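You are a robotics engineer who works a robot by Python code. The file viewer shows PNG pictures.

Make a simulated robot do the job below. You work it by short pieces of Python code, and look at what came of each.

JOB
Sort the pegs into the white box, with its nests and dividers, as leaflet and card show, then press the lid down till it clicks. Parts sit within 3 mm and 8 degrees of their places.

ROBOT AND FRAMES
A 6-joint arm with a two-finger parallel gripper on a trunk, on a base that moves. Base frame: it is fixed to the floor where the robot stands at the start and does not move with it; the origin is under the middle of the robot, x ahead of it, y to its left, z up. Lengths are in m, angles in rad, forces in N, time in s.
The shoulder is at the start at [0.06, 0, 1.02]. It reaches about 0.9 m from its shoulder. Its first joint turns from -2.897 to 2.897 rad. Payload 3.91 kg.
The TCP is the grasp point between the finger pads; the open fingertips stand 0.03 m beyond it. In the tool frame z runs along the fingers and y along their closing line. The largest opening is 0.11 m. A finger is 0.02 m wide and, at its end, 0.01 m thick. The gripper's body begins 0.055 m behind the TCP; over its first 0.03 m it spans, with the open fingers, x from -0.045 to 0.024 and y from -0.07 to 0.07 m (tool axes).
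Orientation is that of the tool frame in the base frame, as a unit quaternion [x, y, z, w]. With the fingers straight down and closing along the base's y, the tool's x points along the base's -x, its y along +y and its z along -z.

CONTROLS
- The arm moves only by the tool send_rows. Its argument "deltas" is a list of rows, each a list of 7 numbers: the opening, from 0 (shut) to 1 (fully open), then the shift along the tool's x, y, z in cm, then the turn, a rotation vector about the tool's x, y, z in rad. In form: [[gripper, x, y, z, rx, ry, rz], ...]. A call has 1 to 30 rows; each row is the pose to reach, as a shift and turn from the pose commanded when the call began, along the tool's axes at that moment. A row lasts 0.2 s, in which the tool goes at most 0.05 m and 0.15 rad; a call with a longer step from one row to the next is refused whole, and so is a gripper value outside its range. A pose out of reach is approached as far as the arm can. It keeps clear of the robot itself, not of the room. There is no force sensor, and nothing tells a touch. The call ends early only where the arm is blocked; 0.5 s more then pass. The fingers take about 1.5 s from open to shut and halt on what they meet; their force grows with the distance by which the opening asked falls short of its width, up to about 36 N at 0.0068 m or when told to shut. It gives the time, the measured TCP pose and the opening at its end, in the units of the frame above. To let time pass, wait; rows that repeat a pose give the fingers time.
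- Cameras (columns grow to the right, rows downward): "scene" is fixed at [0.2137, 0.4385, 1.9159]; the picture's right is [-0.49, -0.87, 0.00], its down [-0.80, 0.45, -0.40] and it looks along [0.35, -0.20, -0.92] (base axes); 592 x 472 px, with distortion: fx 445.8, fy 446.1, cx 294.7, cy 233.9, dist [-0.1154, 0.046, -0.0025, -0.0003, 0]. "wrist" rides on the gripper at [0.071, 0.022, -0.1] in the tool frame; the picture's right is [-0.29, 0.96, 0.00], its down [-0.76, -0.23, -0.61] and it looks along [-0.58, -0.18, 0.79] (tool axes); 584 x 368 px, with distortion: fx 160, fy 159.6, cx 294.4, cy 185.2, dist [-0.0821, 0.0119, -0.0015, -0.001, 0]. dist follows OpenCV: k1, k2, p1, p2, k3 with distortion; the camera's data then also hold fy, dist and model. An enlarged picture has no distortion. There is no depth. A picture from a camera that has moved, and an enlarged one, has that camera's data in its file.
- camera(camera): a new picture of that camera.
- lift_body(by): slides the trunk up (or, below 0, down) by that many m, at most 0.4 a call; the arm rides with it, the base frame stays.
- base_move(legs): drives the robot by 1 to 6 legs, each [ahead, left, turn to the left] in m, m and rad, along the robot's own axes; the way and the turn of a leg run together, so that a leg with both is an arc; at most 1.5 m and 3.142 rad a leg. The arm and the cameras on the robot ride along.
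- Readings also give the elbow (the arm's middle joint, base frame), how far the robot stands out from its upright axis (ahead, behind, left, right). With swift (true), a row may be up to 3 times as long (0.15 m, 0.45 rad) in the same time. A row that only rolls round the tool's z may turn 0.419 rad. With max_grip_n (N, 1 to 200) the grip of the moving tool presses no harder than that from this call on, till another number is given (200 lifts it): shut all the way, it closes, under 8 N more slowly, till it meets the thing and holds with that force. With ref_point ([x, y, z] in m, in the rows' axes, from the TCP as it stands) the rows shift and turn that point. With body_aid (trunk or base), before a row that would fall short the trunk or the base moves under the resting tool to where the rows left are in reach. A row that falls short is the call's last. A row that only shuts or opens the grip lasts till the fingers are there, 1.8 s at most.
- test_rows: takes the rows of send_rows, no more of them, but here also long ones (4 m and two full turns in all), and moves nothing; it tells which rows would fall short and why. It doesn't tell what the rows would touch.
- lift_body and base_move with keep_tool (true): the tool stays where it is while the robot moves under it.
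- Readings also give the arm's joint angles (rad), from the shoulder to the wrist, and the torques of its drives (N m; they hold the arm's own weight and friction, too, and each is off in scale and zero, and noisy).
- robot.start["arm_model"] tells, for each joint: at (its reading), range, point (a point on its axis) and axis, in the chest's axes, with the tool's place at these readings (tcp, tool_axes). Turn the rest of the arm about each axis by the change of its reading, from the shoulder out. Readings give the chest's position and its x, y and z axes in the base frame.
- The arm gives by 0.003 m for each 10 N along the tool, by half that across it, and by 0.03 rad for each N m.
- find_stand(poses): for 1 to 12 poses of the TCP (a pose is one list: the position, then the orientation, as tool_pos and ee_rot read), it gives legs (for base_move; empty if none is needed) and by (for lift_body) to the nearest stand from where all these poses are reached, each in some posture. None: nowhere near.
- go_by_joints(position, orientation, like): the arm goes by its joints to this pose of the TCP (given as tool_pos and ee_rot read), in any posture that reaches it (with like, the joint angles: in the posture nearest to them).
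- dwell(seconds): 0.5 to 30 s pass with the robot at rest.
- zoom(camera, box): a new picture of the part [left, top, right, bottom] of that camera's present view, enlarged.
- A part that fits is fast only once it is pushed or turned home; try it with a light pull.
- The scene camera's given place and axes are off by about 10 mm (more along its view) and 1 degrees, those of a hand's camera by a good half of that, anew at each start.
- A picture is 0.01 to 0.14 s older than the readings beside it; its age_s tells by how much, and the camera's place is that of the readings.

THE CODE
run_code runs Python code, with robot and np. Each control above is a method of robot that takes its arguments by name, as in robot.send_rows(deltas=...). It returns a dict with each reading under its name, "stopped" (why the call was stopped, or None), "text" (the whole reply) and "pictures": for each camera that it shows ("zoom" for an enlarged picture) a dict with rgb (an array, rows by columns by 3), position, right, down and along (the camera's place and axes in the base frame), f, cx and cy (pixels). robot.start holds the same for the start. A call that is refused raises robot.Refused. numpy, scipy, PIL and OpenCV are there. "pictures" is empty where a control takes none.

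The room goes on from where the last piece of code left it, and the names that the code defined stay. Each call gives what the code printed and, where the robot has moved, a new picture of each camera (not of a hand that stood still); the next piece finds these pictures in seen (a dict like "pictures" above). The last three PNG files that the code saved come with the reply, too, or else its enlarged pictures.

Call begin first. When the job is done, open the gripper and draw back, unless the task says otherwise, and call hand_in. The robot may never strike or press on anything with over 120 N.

Request:
begin()

```text
The code runs in /workdir/runs/start0.
time: 0.0
tool_pos: [0.4385, -0.1514, 1.0688]
ee_rot: [0.0, 1.0, 0.0, -0.001]
opening: 0.1098
joint angles: [0.379, 0.316, 0.0, 1.47, 0.0, 1.356, -0.379]
joint torques: [0.37, -12.14, -1.67, -6.65, 0.02, -0.15, 0.04]
elbow: [0.137, -0.0307, 1.3741]
trunk travel left (down, up): [-0.46, 0.13]
robot x, y, heading: [-0.0038, -0.0011, 0.0]
stands out: [0.488, 0.296, 0.296, 0.296]
chest position: [0.0002, -0.0001, 1.0197]
chest axes: [[1.0, 0.0, -0.0005], [0.0, 1.0, -0.0002], [0.0005, 0.0002, 1.0]]
at 0 s; pictures: scene, wrist
```

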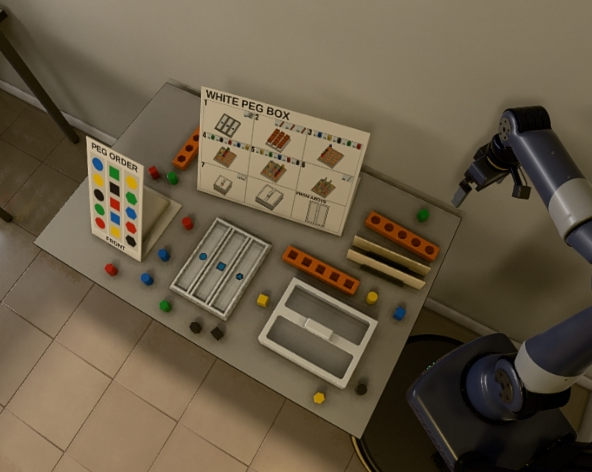

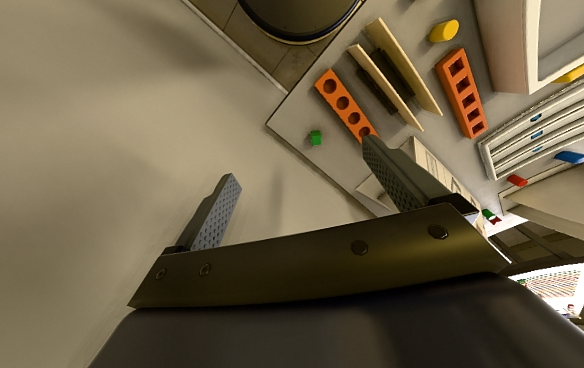

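```python
import json
print(robot.start.keys())
for k,v in robot.start.items():
    if k not in ('pictures','text'): print(k, v)
for k,p in robot.start['pictures'].items():
    print(k,{a:b for a,b in p.items() if a!='rgb'})
r=robot.zoom(camera='scene',box=[190,80,380,240])
r=robot.zoom(camera='scene',box=[70,130,200,270])
r=robot.zoom(camera='scene',box=[150,200,300,340])
```

```text
dict_keys(['stopped', 'text', 'time', 'tool_pos', 'ee_rot', 'opening', 'joint angles', 'joint torques', 'elbow', 'trunk travel left (down, up)', 'robot x, y, heading', 'stands out', 'chest position', 'chest axes', 'pictures', 'arm_model'])
stopped None
time 0.0
tool_pos [0.4385, -0.1514, 1.0688]
ee_rot [0.0, 1.0, 0.0, -0.001]
opening 0.1098
joint angles [0.379, 0.316, 0.0, 1.47, 0.0, 1.356, -0.379]
joint torques [0.37, -12.14, -1.67, -6.65, 0.02, -0.15, 0.04]
elbow [0.137, -0.0307, 1.3741]
trunk travel left (down, up) [-0.46, 0.13]
robot x, y, heading [-0.0038, -0.0011, 0.0]
stands out [0.488, 0.296, 0.296, 0.296]
chest position [0.0002, -0.0001, 1.0197]
chest axes [[1.0, 0.0, -0.0005], [0.0, 1.0, -0.0002], [0.0005, 0.0002, 1.0]]
arm_model {'at': [0.37874, 0.31625, 0.0, 1.47009, 0.0, 1.35525, -0.37874], 'range': [[-2.86234, 2.86234], [-1.46608, 2.05949], [0.0, 0.0], [0.03491, 2.6529], [-2.86234, 2.86234], [-2.00713, 2.00713], [-3.00197, 3.00197]], 'point': [[0.0596, -0.0001, -0.1654], [0.0595, -0.0002, 0.0002], [0.091, -0.0127, 0.104], [0.138, -0.0315, 0.3555], [0.2297, -0.068, 0.3032], [0.4371, -0.1505, 0.2544], [0.4371, -0.1505, 0.1844]], 'axis': [[0.0005, 0.0002, -1.0], [0.3698, 0.9291, 0.0003], [0.0, 0.0, 0.0], [0.3698, 0.9291, 0.0003], [0.9077, -0.3612, -0.2135], [0.3697, 0.9291, 0.0003], [0.0004, 0.0001, -1.0]], 'slides': [False, False, False, False, False, False, False], 'tcp': [0.4372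, -0.1505, 0.0494], 'tool_axes': [[-1.0, 0.0, -0.0004], [0.0, 1.0, 0.0001], [0.0004, 0.0001, -1.0]]}
scene {'position': array([0.2137, 0.4385, 1.9159]), 'right': array([-0.4914, -0.8709,  0.    ]), 'down': array([-0.7987,  0.4507, -0.3987]), 'along': array([ 0.3472, -0.1959, -0.9171]), 'f': 445.8, 'cx': 294.7, 'cy': 233.9, 'fy': 446.1, 'dist': array([-0.1154,  0.046 , -0.0025, -0.0003,  0.    ]), 'model': 'radial', 'age_s': 0.036}
wrist {'position': array([ 0.3658, -0.1277,  1.1688]), 'right': array([ 2.900e-01,  9.571e-01, -3.000e-04]), 'down': array([ 0.7603, -0.2301,  0.6074]), 'along': array([ 0.5813, -0.1763, -0.7944]), 'f': 160.0, 'cx': 294.4, 'cy': 185.2, 'fy': 159.6, 'dist': array([-0.0821,  0.0119, -0.0015, -0.001 ,  0.    ]), 'model': 'radial', 'age_s': 0.022}
at 0 s; pictures: 002_zoom.png, 003_zoom.png, 004_zoom.png
```

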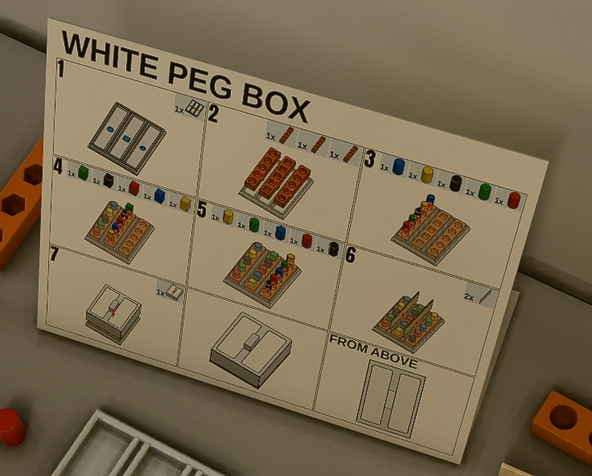

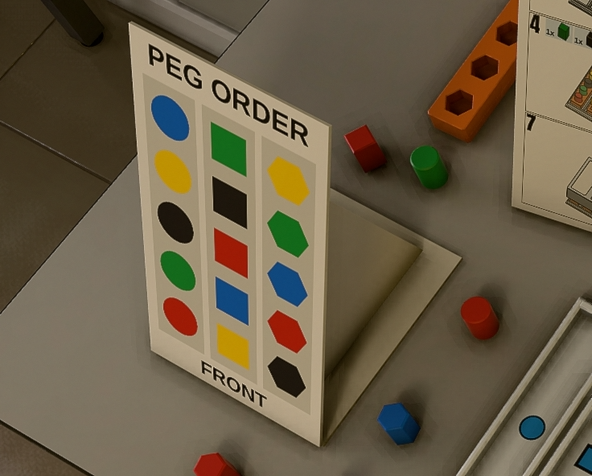

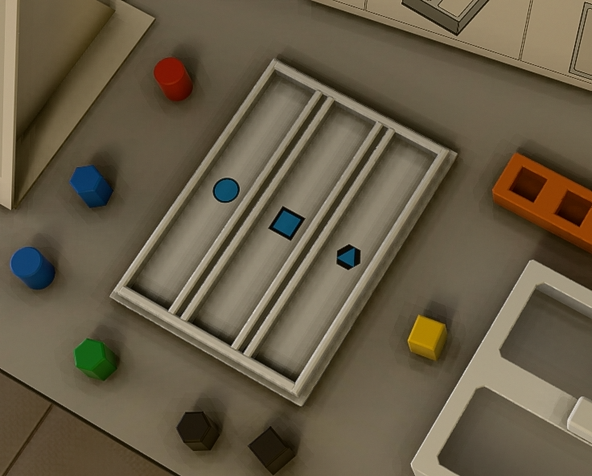

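```python
from PIL import Image
def Z(box,name=None,cam='scene',up=1):
    r=robot.zoom(camera=cam,box=box)
    p=r['pictures']['zoom']
    if name:
        im=Image.fromarray(p['rgb'])
        if up!=1: im=im.resize((int(im.width*up),int(im.height*up)),Image.LANCZOS)
        im.save(name)
    return p
p=Z([195,95,295,175],'a.png',up=2)
print({a:b for a,b in p.items() if a!='rgb'}, p['rgb'].shape)
p=Z([275,110,375,190],'b.png',up=2)
p=Z([195,150,295,230],'c.png',up=2)
```

```text
{'position': array([0.2137, 0.4385, 1.9159]), 'right': array([-0.4914, -0.8709,  0.    ]), 'down': array([-0.7987,  0.4507, -0.3987]), 'along': array([ 0.3472, -0.1959, -0.9171]), 'f': 2597.4, 'cx': 589.7, 'cy': 819.6, 'age_s': 0.036} (476, 592, 3)
at 0 s; pictures: a.png, b.png, c.png
```

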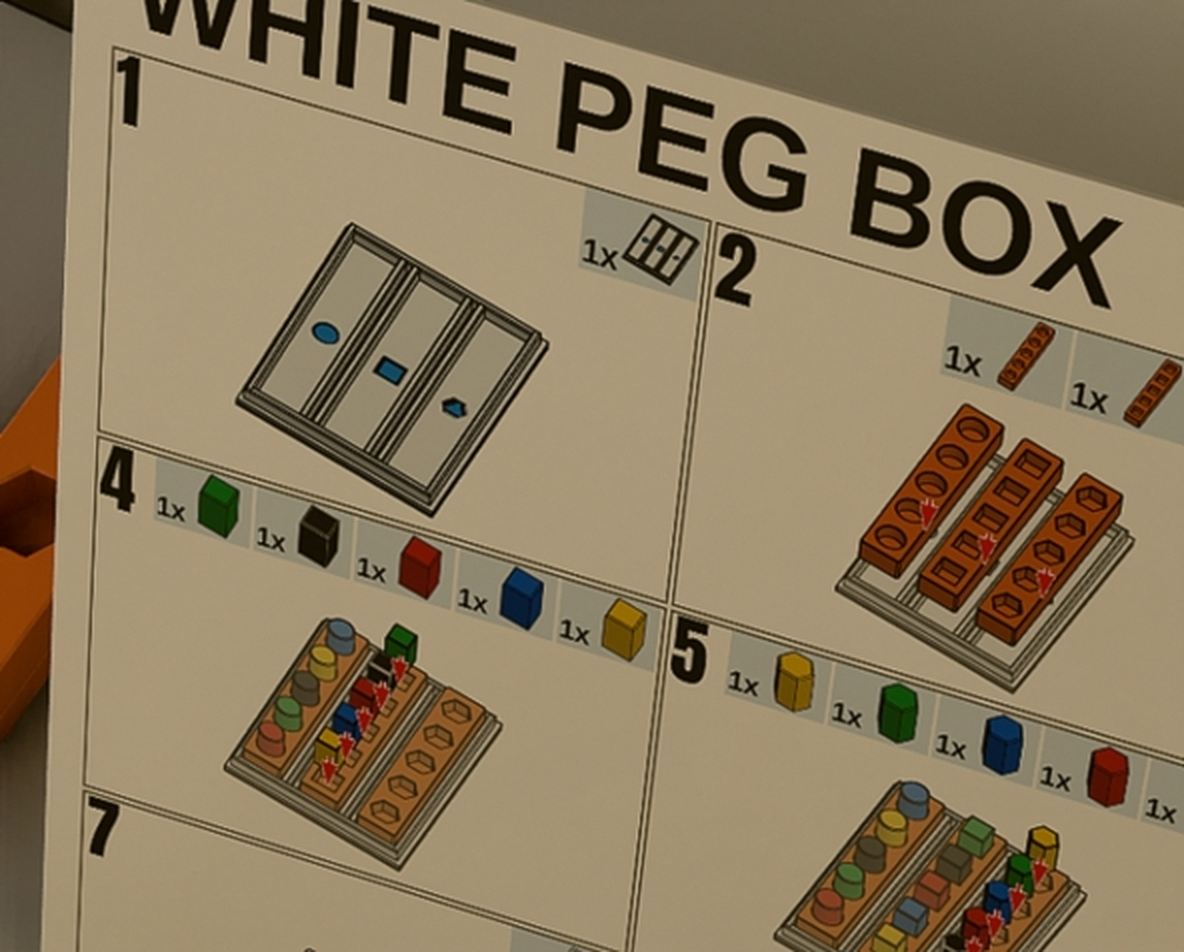

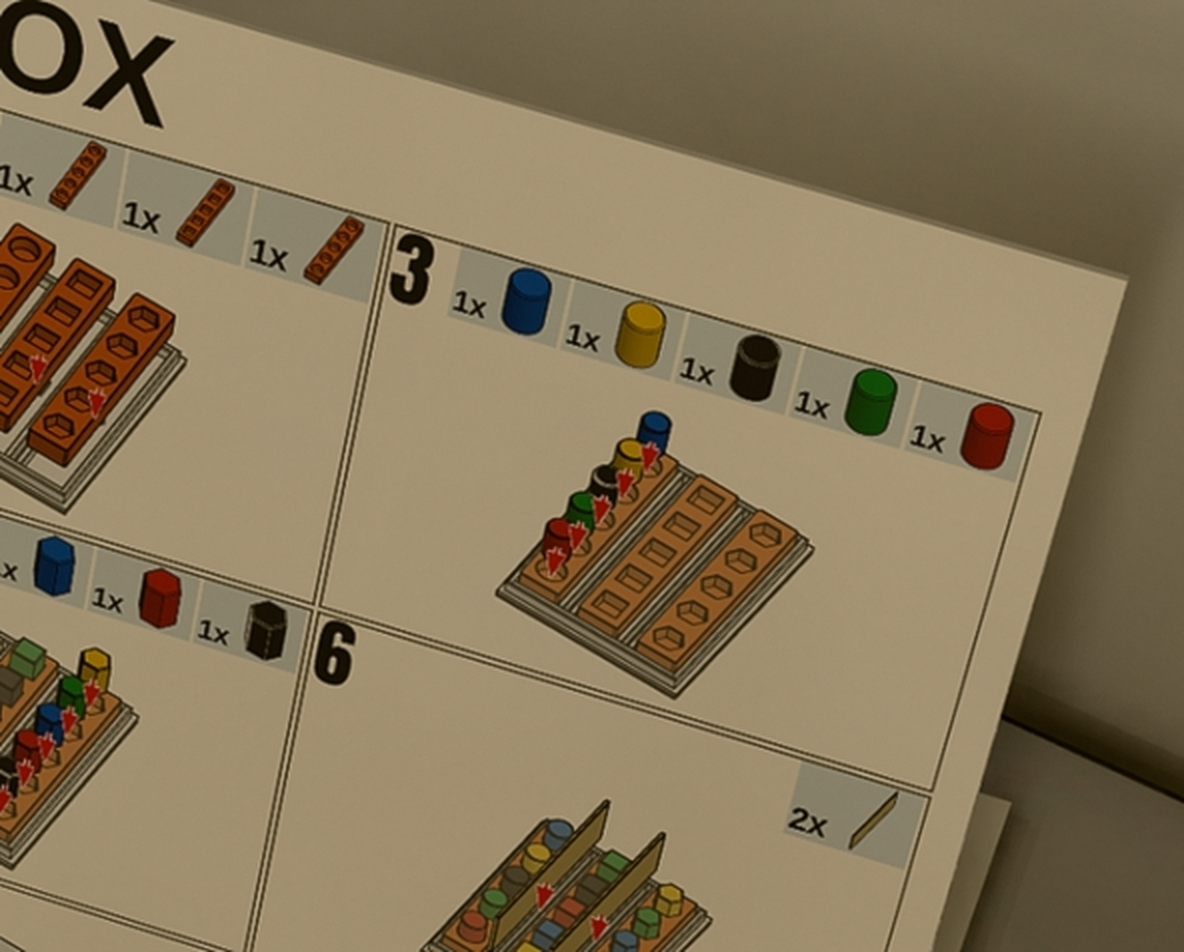

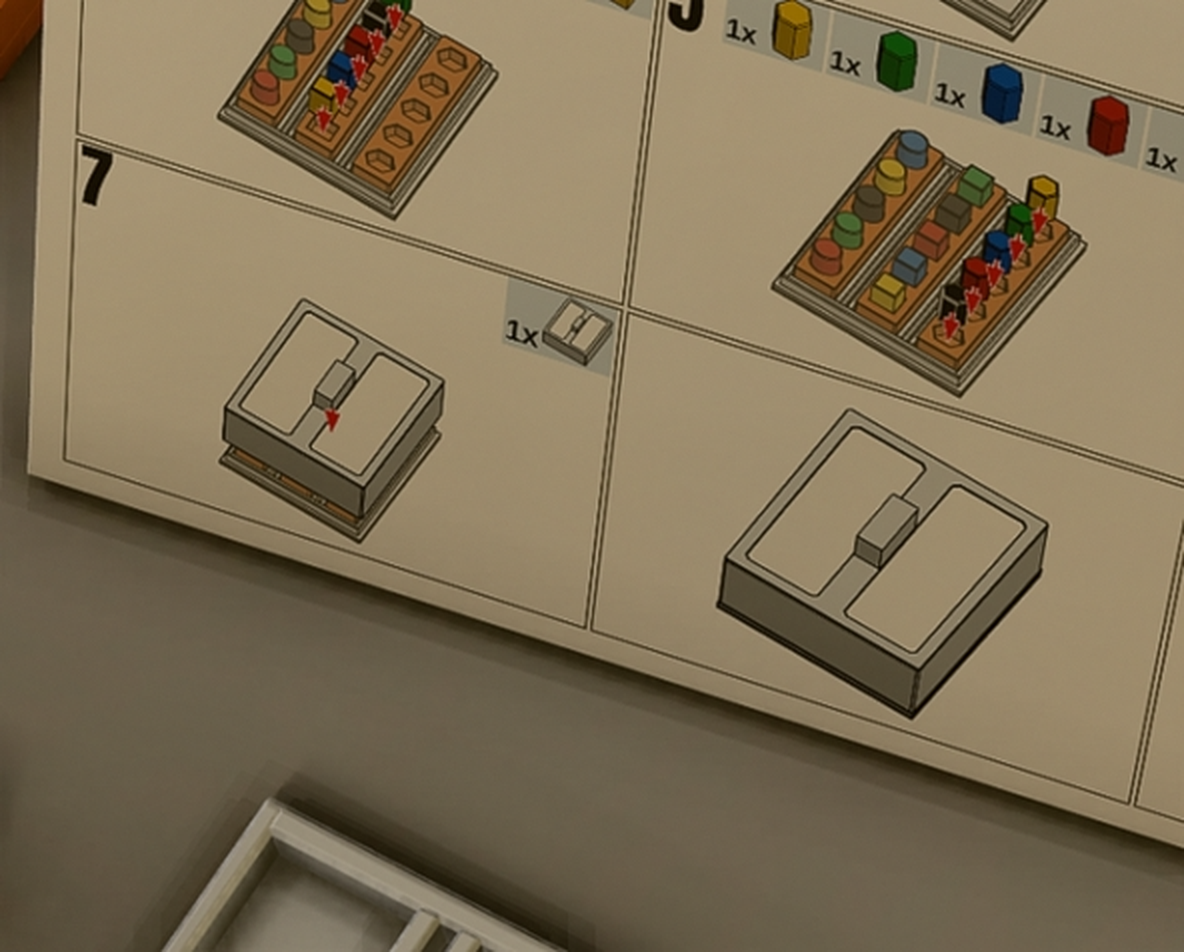

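```python
p=Z([270,160,370,240],'a.png',up=2)
p=Z([330,190,450,330],'b.png',up=2)
p=Z([245,260,395,420],'c.png',up=2)
```

```text
at 0 s; pictures: a.png, b.png, c.png
```

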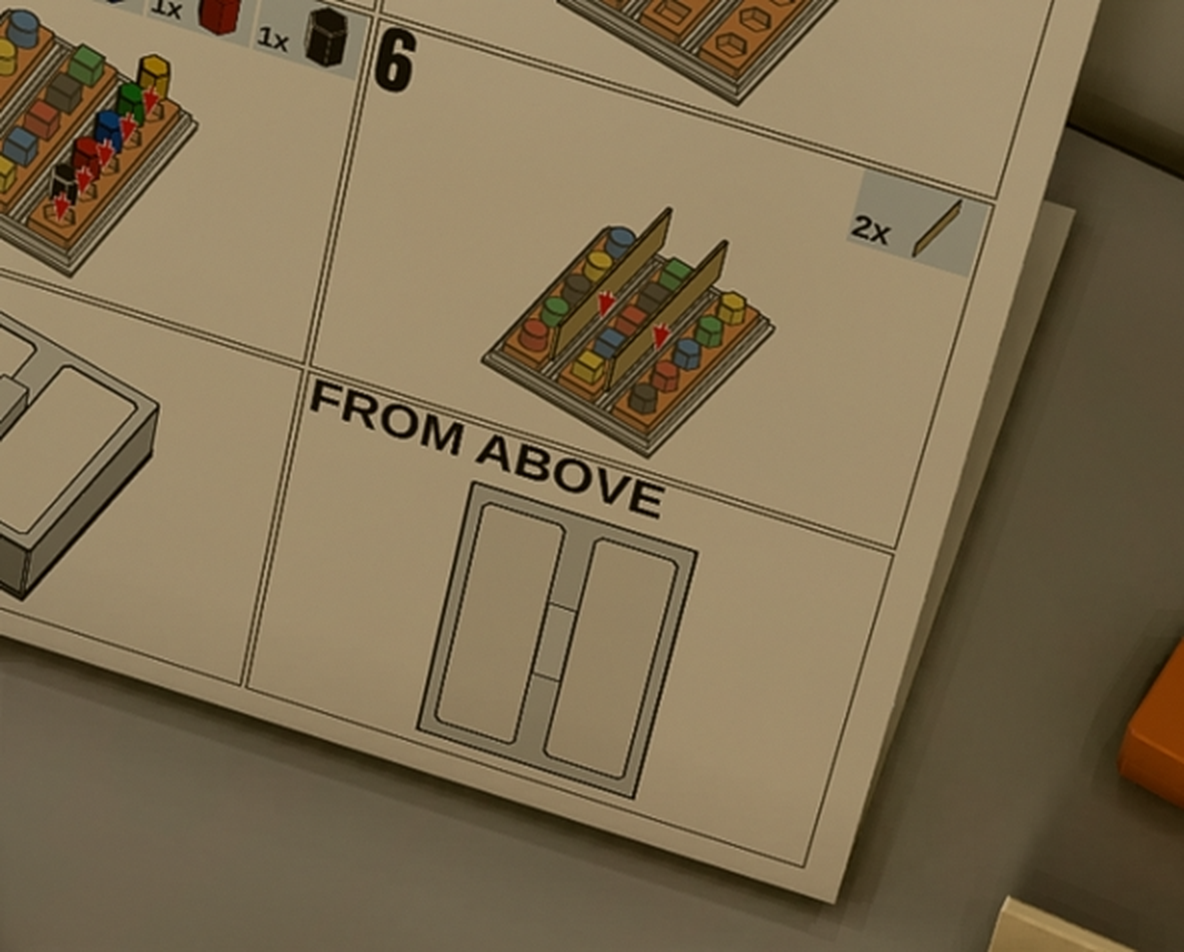

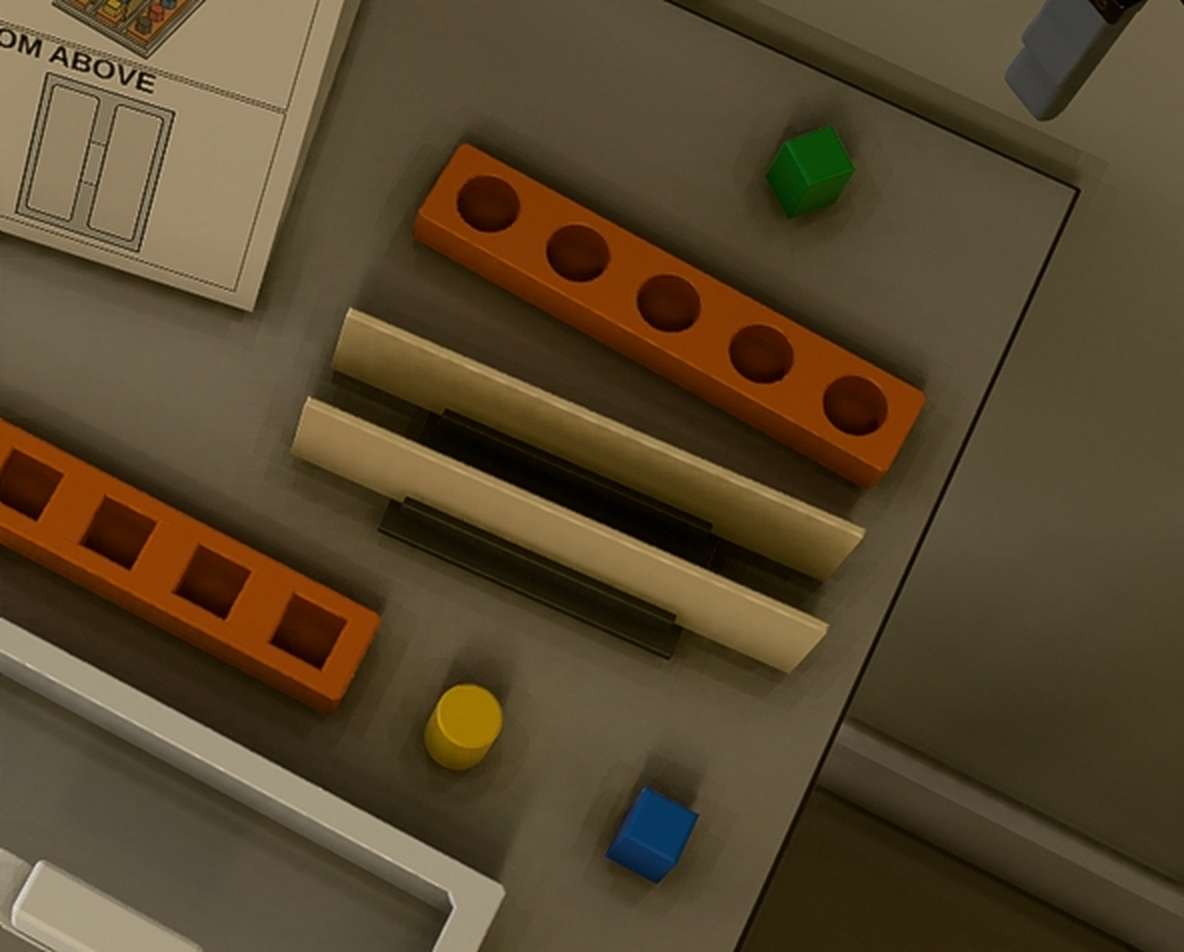

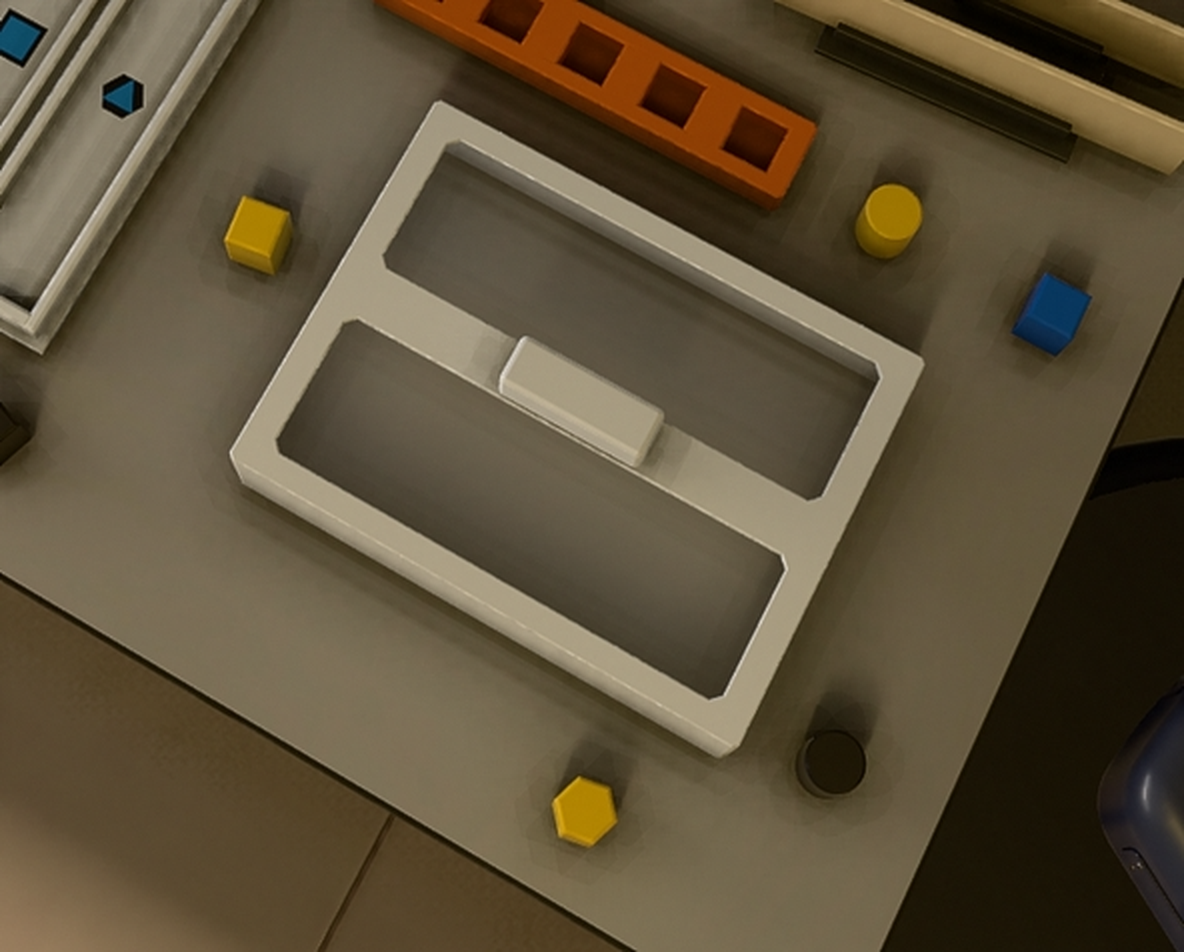

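```python
import time, cv2
from scipy.spatial.transform import Rotation as Rot
np.set_printoptions(precision=4,suppress=True,linewidth=160)
def camR(p):
    R=np.array([p['right'],p['down'],p['along']]).T
    u,s,vt=np.linalg.svd(R); return u@vt
def Kd(p):
    K=np.array([[p['f'],0,p['cx']],[0,p.get('fy',p['f']),p['cy']],[0,0,1.]])
    d=np.array(p.get('dist',np.zeros(5)),float)
    return K,d
def ray(p,uv):
    K,d=Kd(p)
    uv=np.array(uv,float).reshape(-1,1,2)
    n=cv2.undistortPointsIter(uv,K,d,None,None,(cv2.TERM_CRITERIA_COUNT|cv2.TERM_CRITERIA_EPS,100,1e-10)).reshape(-1,2)
    v=np.c_[n,np.ones(len(n))]@camR(p).T
    return v/np.linalg.norm(v,axis=1,keepdims=True)
def hit(p,uv,z):
    v=ray(p,uv); o=np.array(p['position'])
    t=(z-o[2])/v[:,2]
    return (o+v*t[:,None]).squeeze()
def proj(p,X):
    X=np.array(X,float).reshape(-1,3)
    K,d=Kd(p); c=(X-np.array(p['position']))@camR(p)
    uv,_=cv2.projectPoints(c,np.zeros(3),np.zeros(3),K,d)
    return uv.reshape(-1,2).squeeze()
def tri(obs):
    A=np.zeros((3,3));b=np.zeros(3)
    for p,uv in obs:
        v=ray(p,uv)[0];M=np.eye(3)-np.outer(v,v);A+=M;b+=M@np.array(p['position'])
    X=np.linalg.solve(A,b)
    res=[np.linalg.norm(np.cross(ray(p,uv)[0],X-np.array(p['position']))) for p,uv in obs]
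    return X,np.array(res)
S0=robot.start['pictures']['scene'];W0=robot.start['pictures']['wrist']
print(tri([(S0,(462,214)),(W0,(266,123))]))
print(tri([(S0,(423,214)),(W0,(315,138))]))
print(tri([(S0,(372,297)),(W0,(444,31))]))
Image.fromarray(S0['rgb']).resize((1184,944),Image.LANCZOS).save('a.png')
Image.fromarray(W0['rgb']).resize((1168,736),Image.LANCZOS).save('b.png')
```

```text
(array([ 0.4389, -0.2049,  0.8598]), array([0.0045, 0.0045]))
(array([ 0.4997, -0.1224,  0.8397]), array([0.0015, 0.0015]))
(array([0.3779, 0.1237, 0.8353]), array([0.0004, 0.0004]))
at 0 s; pictures: a.png, b.png
```

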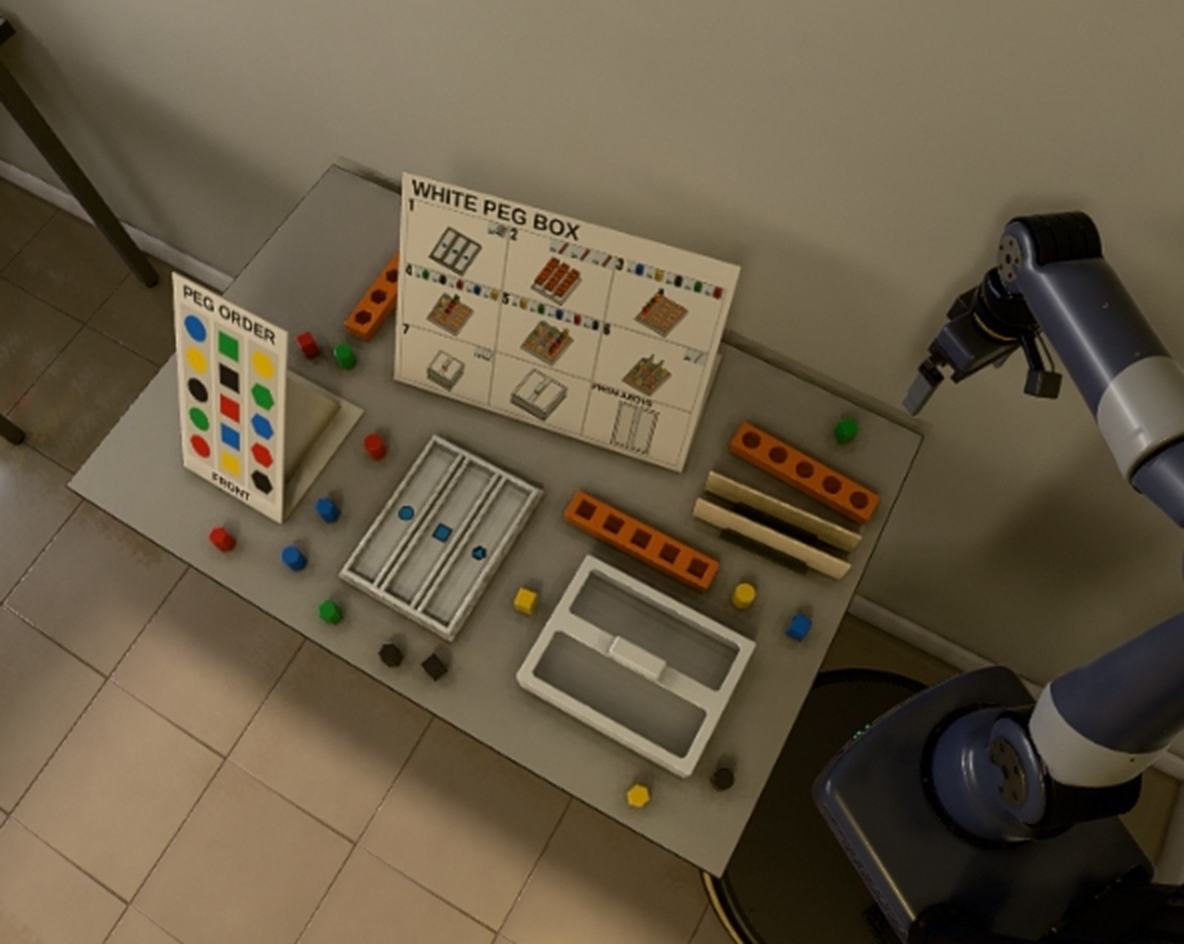

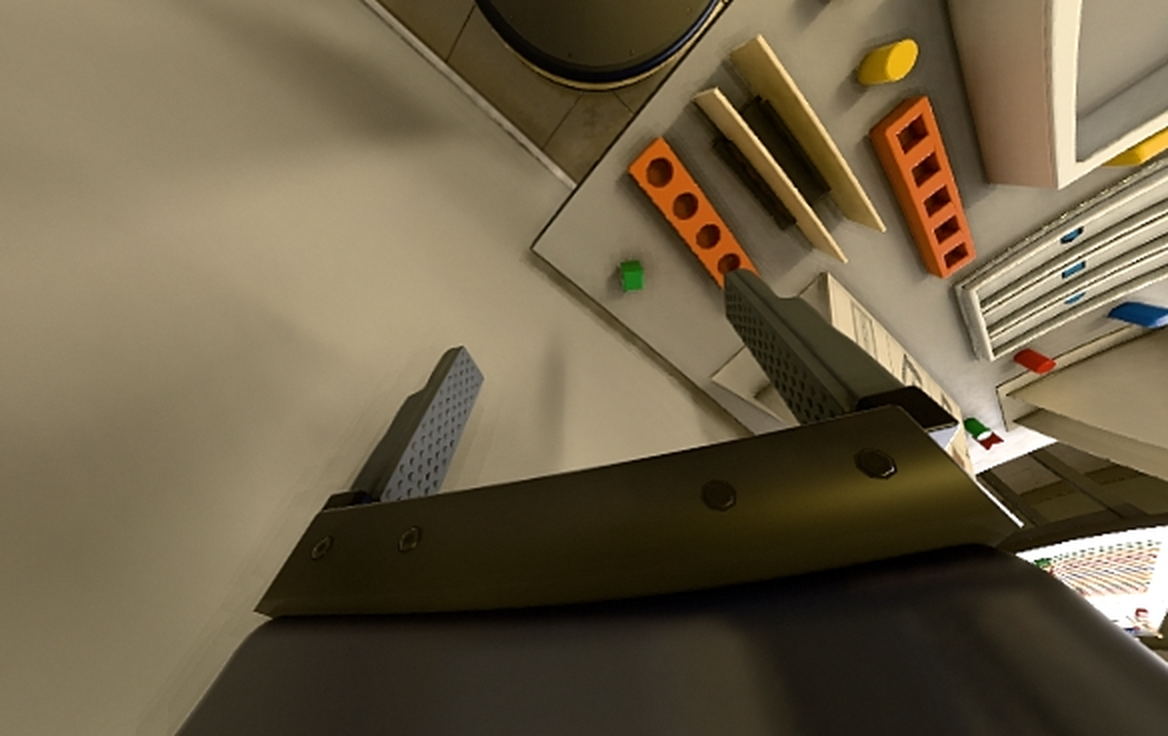

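```python
def ortho(p,z,x0,x1,y0,y1,res=0.001,grid=0.1,name=None):
    # picture: right = +x, up = +y
    xs=np.arange(x0,x1,res);ys=np.arange(y1,y0,-res)
    X,Y=np.meshgrid(xs,ys)
    P=np.c_[X.ravel(),Y.ravel(),np.full(X.size,z)]
    c=(P-np.array(p['position']))@camR(p)
    K,d=Kd(p)
    xn=c[:,0]/c[:,2];yn=c[:,1]/c[:,2];r2=xn*xn+yn*yn
    k1,k2,p1,p2,k3=d
    rad=1+k1*r2+k2*r2*r2+k3*r2**3
    xd=xn*rad+2*p1*xn*yn+p2*(r2+2*xn*xn);yd=yn*rad+p1*(r2+2*yn*yn)+2*p2*xn*yn
    u=K[0,0]*xd+K[0,2];v=K[1,1]*yd+K[1,2]
    u[c[:,2]<=0.01]=-100
    im=cv2.remap(p['rgb'],u.reshape(X.shape).astype(np.float32),v.reshape(X.shape).astype(np.float32),cv2.INTER_CUBIC)
    if grid:
        im=im.copy()
        for gx in np.arange(np.ceil(x0/grid)*grid,x1,grid):
            i=int(round((gx-x0)/res));cv2.line(im,(i,0),(i,im.shape[0]),(0,255,255),1);cv2.putText(im,'%.3g'%round(gx,4),(i+2,12),0,0.4,(255,255,0),1)
        for gy in np.arange(np.ceil(y0/grid)*grid,y1,grid):
            j=int(round((y1-gy)/res));cv2.line(im,(0,j),(im.shape[1],j),(0,255,255),1);cv2.putText(im,'%.3g'%round(gy,4),(2,j-2),0,0.4,(255,255,0),1)
    if name: Image.fromarray(im).save(name)
    return im
ortho(S0,0.815,-0.2,1.4,-0.5,0.9,res=0.00125,name='a.png');
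for uv in [(462,217),(360,437),(34,243),(167,82)]: print(hit(S0,uv,0.815))
```

```text
[ 0.4459 -0.2271  0.815 ]
[0.1126 0.323  0.815 ]
[0.9599 0.8455 0.815 ]
[1.2992 0.3003 0.815 ]
at 0 s; pictures: a.png
```

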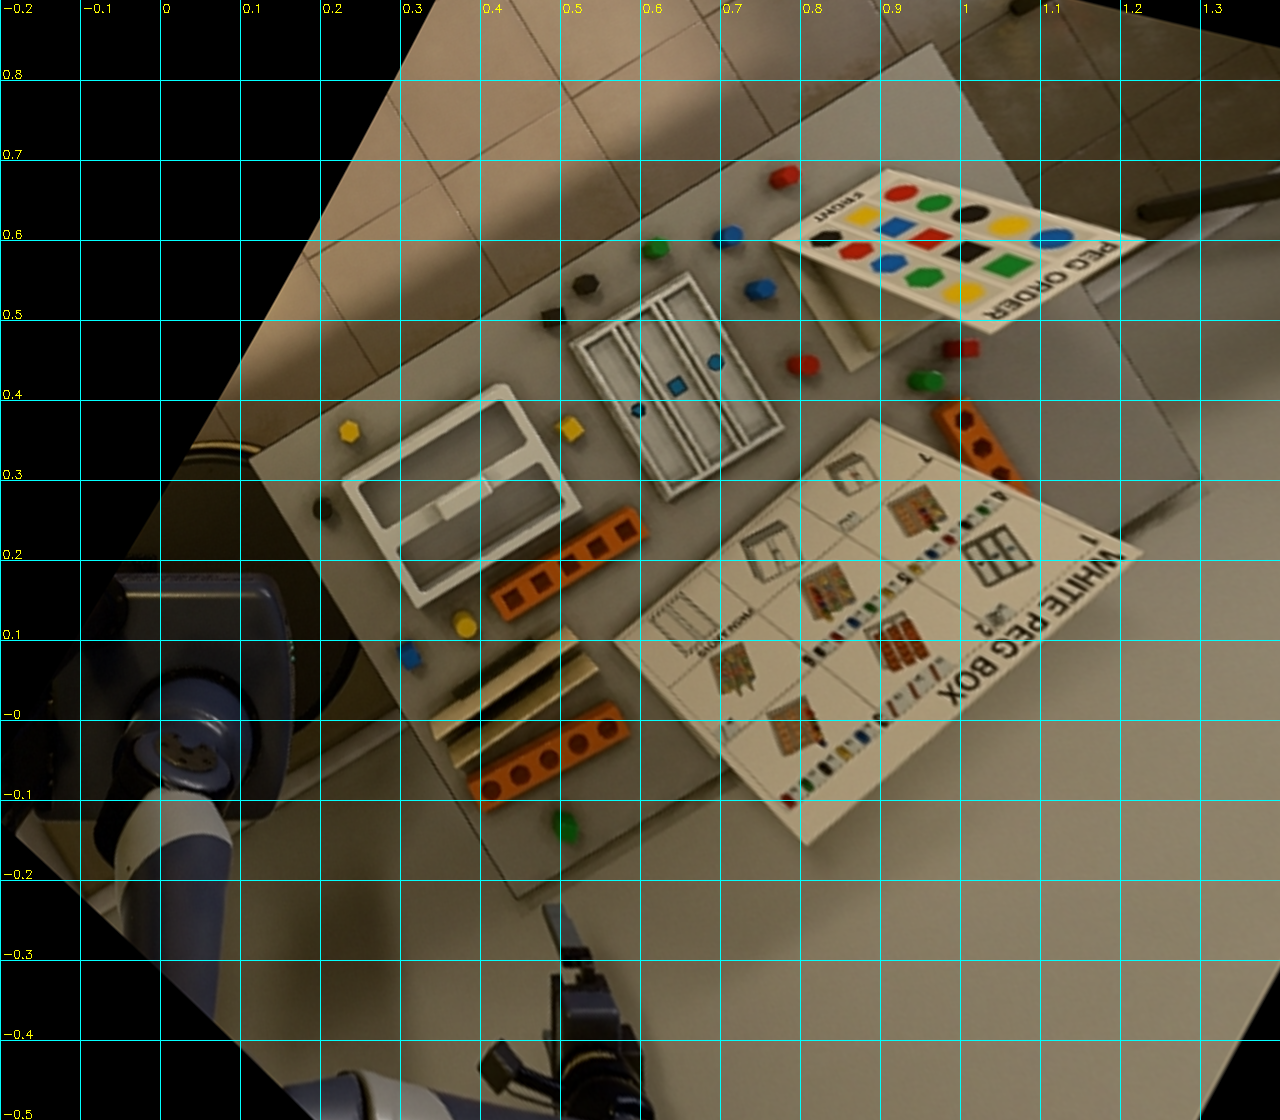

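```python
R0=np.array([[-1,0,0],[0,1,0],[0,0,-1.]])
def Rz(a): return Rot.from_euler('z',a).as_matrix()
def Rdown(yaw): return Rz(yaw)@R0
class St: pass
st=St(); st.r=robot.start; st.g=1.0
def upd(r):
    if 'tool_pos' in r: st.r=r
    return r
def cur():
    return np.array(st.r['tool_pos'],float), Rot.from_quat(st.r['ee_rot']).as_matrix()
st.cp,st.cR=cur()
def resync():
    st.cp,st.cR=cur()
def yaw_of(R):
    return np.arctan2(-R[1,0],-R[0,0])
def rows_to(p,R,g=None,v=0.04,w=0.12,p0=None,Rs=None,ease=True):
    p0=st.cp if p0 is None else p0; Rs=st.cR if Rs is None else Rs
    g=st.g if g is None else g
    d=Rs.T@(np.array(p)-p0); rv=Rot.from_matrix(Rs.T@R).as_rotvec()
    n=max(1,int(np.ceil(max(np.linalg.norm(d)/v,np.linalg.norm(rv)/w)-1e-9)))
    return d,rv,n
def move(p=None,R=None,g=None,v=0.04,w=0.12,hold=0,quiet=False,**kw):
    p=st.cp.copy() if p is None else np.array(p,float); R=st.cR.copy() if R is None else R
    if g is not None: st.g=g
    while True:
        d,rv,n=rows_to(p,R,v=v,w=w)
        m=min(n,30-hold)
        rows=[[st.g]+list(d*100*(i+1)/n)+list(rv*(i+1)/n) for i in range(m)]
        if m==n: rows+= [rows[-1]]*hold
        rows=[[float(x) for x in r] for r in rows]
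        r=upd(robot.send_rows(deltas=rows,**kw))
        st.cp=st.cp+st.cR@(d*m/n); st.cR=st.cR@Rot.from_rotvec(rv*m/n).as_matrix()
        if r['stopped']:
            print('STOPPED:',r['stopped']); resync(); return r
        if m==n: break
    if not quiet:
        mp,mR=cur()
        print('pos',mp,'err mm',(mp-p)*1000,'rot err',Rot.from_matrix(mR@R.T).as_rotvec(),'open',r['opening'])
    return r
def test(p,R):
    d,rv,n=rows_to(p,R)
    n=min(n,30)
    rows=[[st.g]+[float(x) for x in list(d*100*(i+1)/n)+list(rv*(i+1)/n)] for i in range(n)]
    return robot.test_rows(deltas=rows)
print(test([0.38,0.10,1.10],Rdown(0.55))['text'])
r=move([0.40,-0.05,1.10],Rdown(0.0))
r=move([0.38,0.12,1.10],Rdown(0.55))
print(r['text'])
```

```text
every row is in reach
pos [ 0.3991 -0.0513  1.0987] err mm [-0.9 -1.3 -1.3] rot err [-0.002  0.004  0.   ] open 0.1098
pos [0.3778 0.1209 1.0999] err mm [-2.2  0.9 -0.1] rot err [ 0.0016 -0.0058 -0.0052] open 0.1098
time: 3.3
tool_pos: [0.3778, 0.1209, 1.0999]
ee_rot: [-0.269, 0.963, 0.0, 0.003]
opening: 0.1098
joint angles: [-0.36, 0.11, 0.0, 1.609, 0.0, 1.417, -0.187]
joint torques: [0.71, -7.7, -1.65, -7.13, 0.1, -0.11, 0.1]
elbow: [0.0677, -0.001, 1.3858]
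joints allow a turn about the tool's z of: [3.142, -2.793]
trunk travel left (down, up): [-0.46, 0.13]
robot x, y, heading: [-0.0038, -0.0011, 0.0]
stands out: [0.427, 0.296, 0.296, 0.296]
chest position: [-0.0001, 0.0003, 1.0197]
chest axes: [[1.0, 0.0, -0.0002], [0.0, 1.0, -0.0006], [0.0002, 0.0006, 1.0]]
at 3 s; pictures: scene, wrist
```

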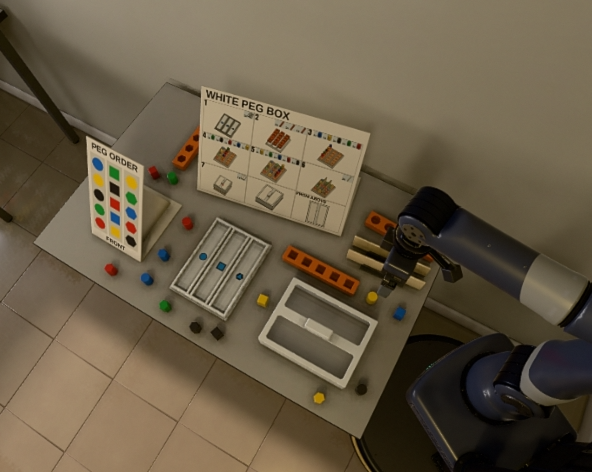

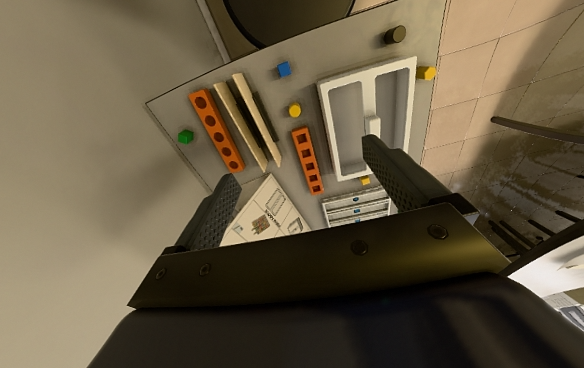

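```python
r=move([0.47,0.10,0.99],Rdown(0.55))
W=r['pictures']['wrist'] if 'wrist' in r['pictures'] else robot.camera(camera='wrist')['pictures']['wrist']
print(r['pictures'].keys())
def zoom_at(X,half,cam='wrist',P=None):
    # half: half-size in px of the plain picture
    if P is None: P=robot.camera(camera=cam)['pictures'][cam]
    uv=proj(P,X); H,Wd=P['rgb'].shape[:2]
    hw=half*Wd/H
    l=np.clip(uv[0]-hw,0,Wd-2*hw); t=np.clip(uv[1]-half,0,H-2*half)
    return robot.zoom(camera=cam,box=[int(round(l)),int(round(t)),int(round(l+2*hw)),int(round(t+2*half))])['pictures']['zoom']
def save(p,name,up=1):
    a=p['rgb'] if isinstance(p,dict) else p
    im=Image.fromarray(a)
    if up!=1: im=im.resize((int(im.width*up),int(im.height*up)),Image.LANCZOS)
    im.save(name)
t0=time.time()
z1=zoom_at([0.50,0.19,0.84],60,P=W);save(z1,'a.png',1.5)
print(time.time()-t0,z1['rgb'].shape,{a:b for a,b in z1.items() if a!='rgb'})
z2=zoom_at([0.47,-0.0,0.84],70,P=W);save(z2,'b.png',1.5)
```

```text
pos [0.4679 0.1009 0.9899] err mm [-2.1  0.9 -0.1] rot err [-0.0019 -0.0005  0.003 ] open 0.1098
dict_keys([])
1.1272602081298828 (372, 584, 3) {'position': array([0.3954, 0.0815, 1.0902]), 'right': array([-0.2581,  0.9661, -0.0022]), 'down': array([0.7662, 0.206 , 0.6086]), 'along': array([ 0.5884,  0.1554, -0.7935]), 'f': 455.1, 'cx': 148.4, 'cy': 274.0, 'age_s': 0.029}
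at 5 s; pictures: scene, wrist, a.png, b.png
```

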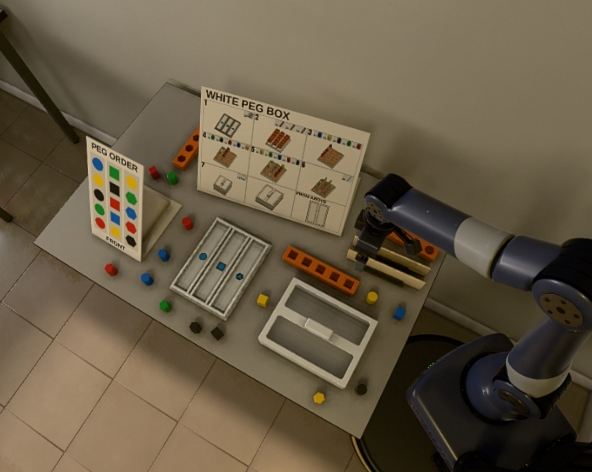

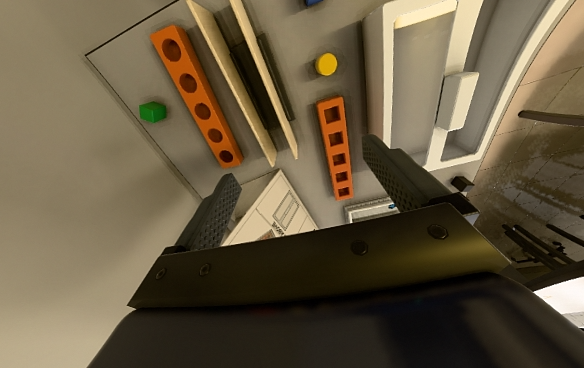

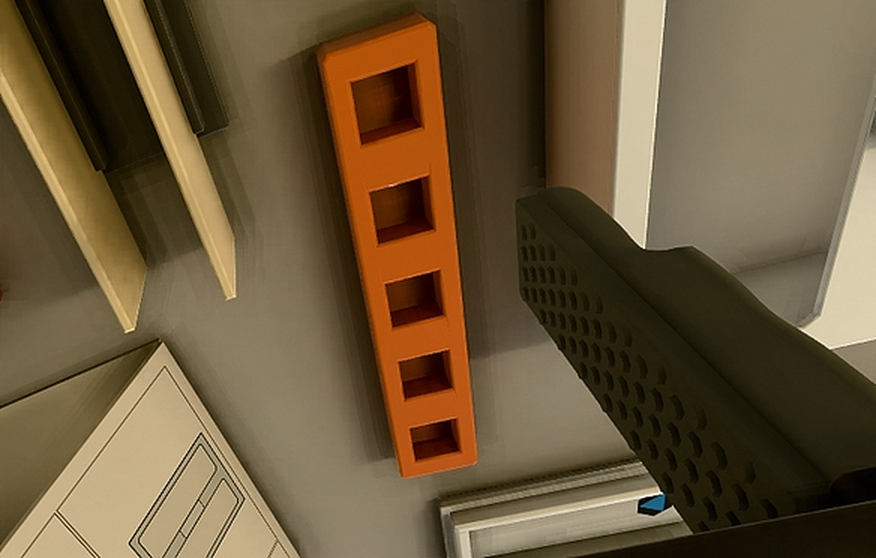

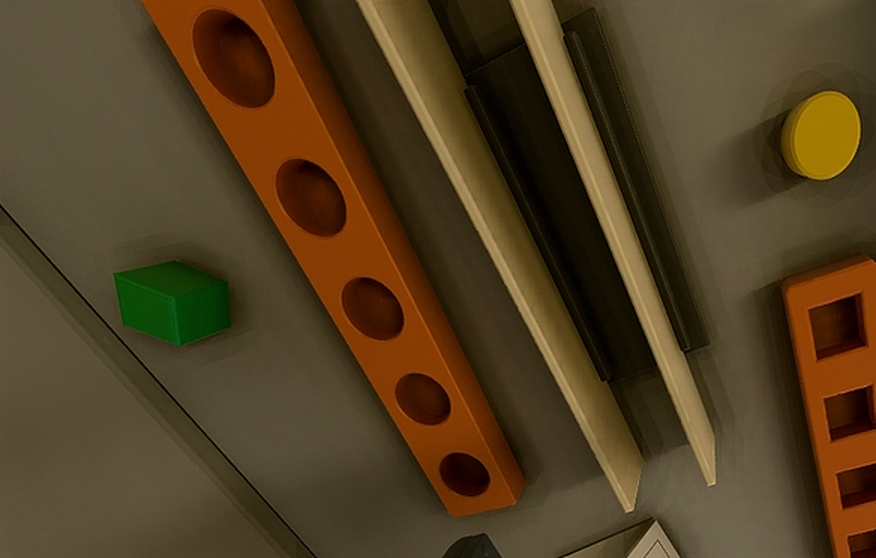

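```python
def tilt(yaw,pitch=0,roll=0):
    # pitch about tool y, roll about tool x
    return Rdown(yaw)@Rot.from_rotvec([roll,pitch,0]).as_matrix()
sqA=np.array([0.435,0.158,0.84]);sqB=np.array([0.575,0.243,0.84])
rdA=np.array([0.408,-0.075,0.84]);rdB=np.array([0.552,0.0,0.84])
views=[]
def grab(targets,size=0.065):
    W=robot.camera(camera='wrist')['pictures']['wrist']
    zs=[]
    for X in targets:
        c=(np.array(X)-W['position'])@camR(W)
        if c[2]<0.03: continue
        uv=proj(W,X)
        if not(0<uv[0]<584 and 0<uv[1]<290) or np.hypot(c[0],c[1])/c[2]>1.6: continue
        half=np.clip(160*size/c[2],30,120)
        zs.append(zoom_at(X,half,P=W))
    return dict(W=W,zs=zs,tool=cur())
tg=[sqA*.75+sqB*.25,sqA*.25+sqB*.75,rdA*.75+rdB*.25,rdA*.25+rdB*.75]
views.append(grab(tg))
poses=[([0.47,0.10,1.03],tilt(0.55,0.35)),
       ([0.45,0.10,1.02],tilt(0.0,0.2)),
       ([0.45,0.12,1.02],tilt(-0.7,0.1)),
       ([0.46,0.16,1.02],tilt(-1.4,0.0)),
       ([0.47,0.16,1.00],tilt(-1.0,0.3)),
       ([0.42,0.08,1.02],tilt(0.3,0.0,0.3)),
       ([0.42,0.08,1.02],tilt(0.5,0.0,-0.3)),
       ([0.44,0.06,1.00],tilt(1.3,0.1)),
       ([0.45,0.08,1.03],tilt(2.0,0.25)),
       ([0.47,0.17,0.97],tilt(2.0,0.0)),
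       ([0.46,0.16,0.96],tilt(0.55,0.0)),
       ([0.40,0.12,1.06],tilt(0.55,-0.15))]
for p,R in poses:
    r=move(p,R,v=0.03,w=0.12,hold=1)
    if r['stopped']: break
    views.append(grab(tg))
print([len(v['zs']) for v in views])
def sheet(ims,cols,name,scale=1):
    h=max(i.shape[0] for i in ims);w=max(i.shape[1] for i in ims)
    rows=(len(ims)+cols-1)//cols
    S=np.zeros((rows*h,cols*w,3),np.uint8)
    for k,i in enumerate(ims): S[(k//cols)*h:(k//cols)*h+i.shape[0],(k%cols)*w:(k%cols)*w+i.shape[1]]=i
    if scale!=1: S=cv2.resize(S,None,fx=scale,fy=scale,interpolation=cv2.INTER_AREA if scale<1 else cv2.INTER_CUBIC)
    Image.fromarray(S).save(name)
sheet([v['W']['rgb'] for v in views],4,'a.png',0.6)
```

```text
pos [0.4694 0.1006 1.0282] err mm [-0.6  0.6 -1.8] rot err [-0.0025 -0.004  -0.0002] open 0.1098
pos [0.4487 0.1007 1.0204] err mm [-1.3  0.7  0.4] rot err [ 0.0042 -0.0036  0.0016] open 0.1098
pos [0.4493 0.1214 1.0202] err mm [-0.7  1.4  0.2] rot err [-0.0011 -0.0015 -0.0056] open 0.1098
pos [0.4586 0.1599 1.0193] err mm [-1.4 -0.1 -0.7] rot err [-0.0013 -0.0015 -0.0023] open 0.1098
pos [0.4689 0.1609 0.9988] err mm [-1.1  0.9 -1.2] rot err [ 0.004   0.0023 -0.0024] open 0.1098
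pos [0.4192 0.0816 1.0197] err mm [-0.8  1.6 -0.3] rot err [ 0.0018 -0.001   0.0006] open 0.1098
pos [0.4206 0.0795 1.0197] err mm [ 0.6 -0.5 -0.3] rot err [-0.0011 -0.0021 -0.0014] open 0.1098
pos [0.4388 0.0603 1.    ] err mm [-1.2  0.3  0. ] rot err [0.003  0.0003 0.001 ] open 0.1098
pos [0.4494 0.0802 1.0296] err mm [-0.6  0.2 -0.4] rot err [-0.0006 -0.0018  0.0032] open 0.1098
pos [0.4698 0.1708 0.9692] err mm [-0.2  0.8 -0.8] rot err [-0.0034  0.0022  0.0055] open 0.1098
pos [0.4597 0.1602 0.9593] err mm [-0.3  0.2 -0.7] rot err [-0.0038 -0.0011 -0.0014] open 0.1098
pos [0.4005 0.121  1.0596] err mm [ 0.5  1.  -0.4] rot err [ 0.0027  0.0031 -0.0014] open 0.1098
[4, 4, 4, 4, 4, 4, 4, 4, 4, 4, 2, 4, 4]
at 27 s; pictures: scene, wrist, a.png
```

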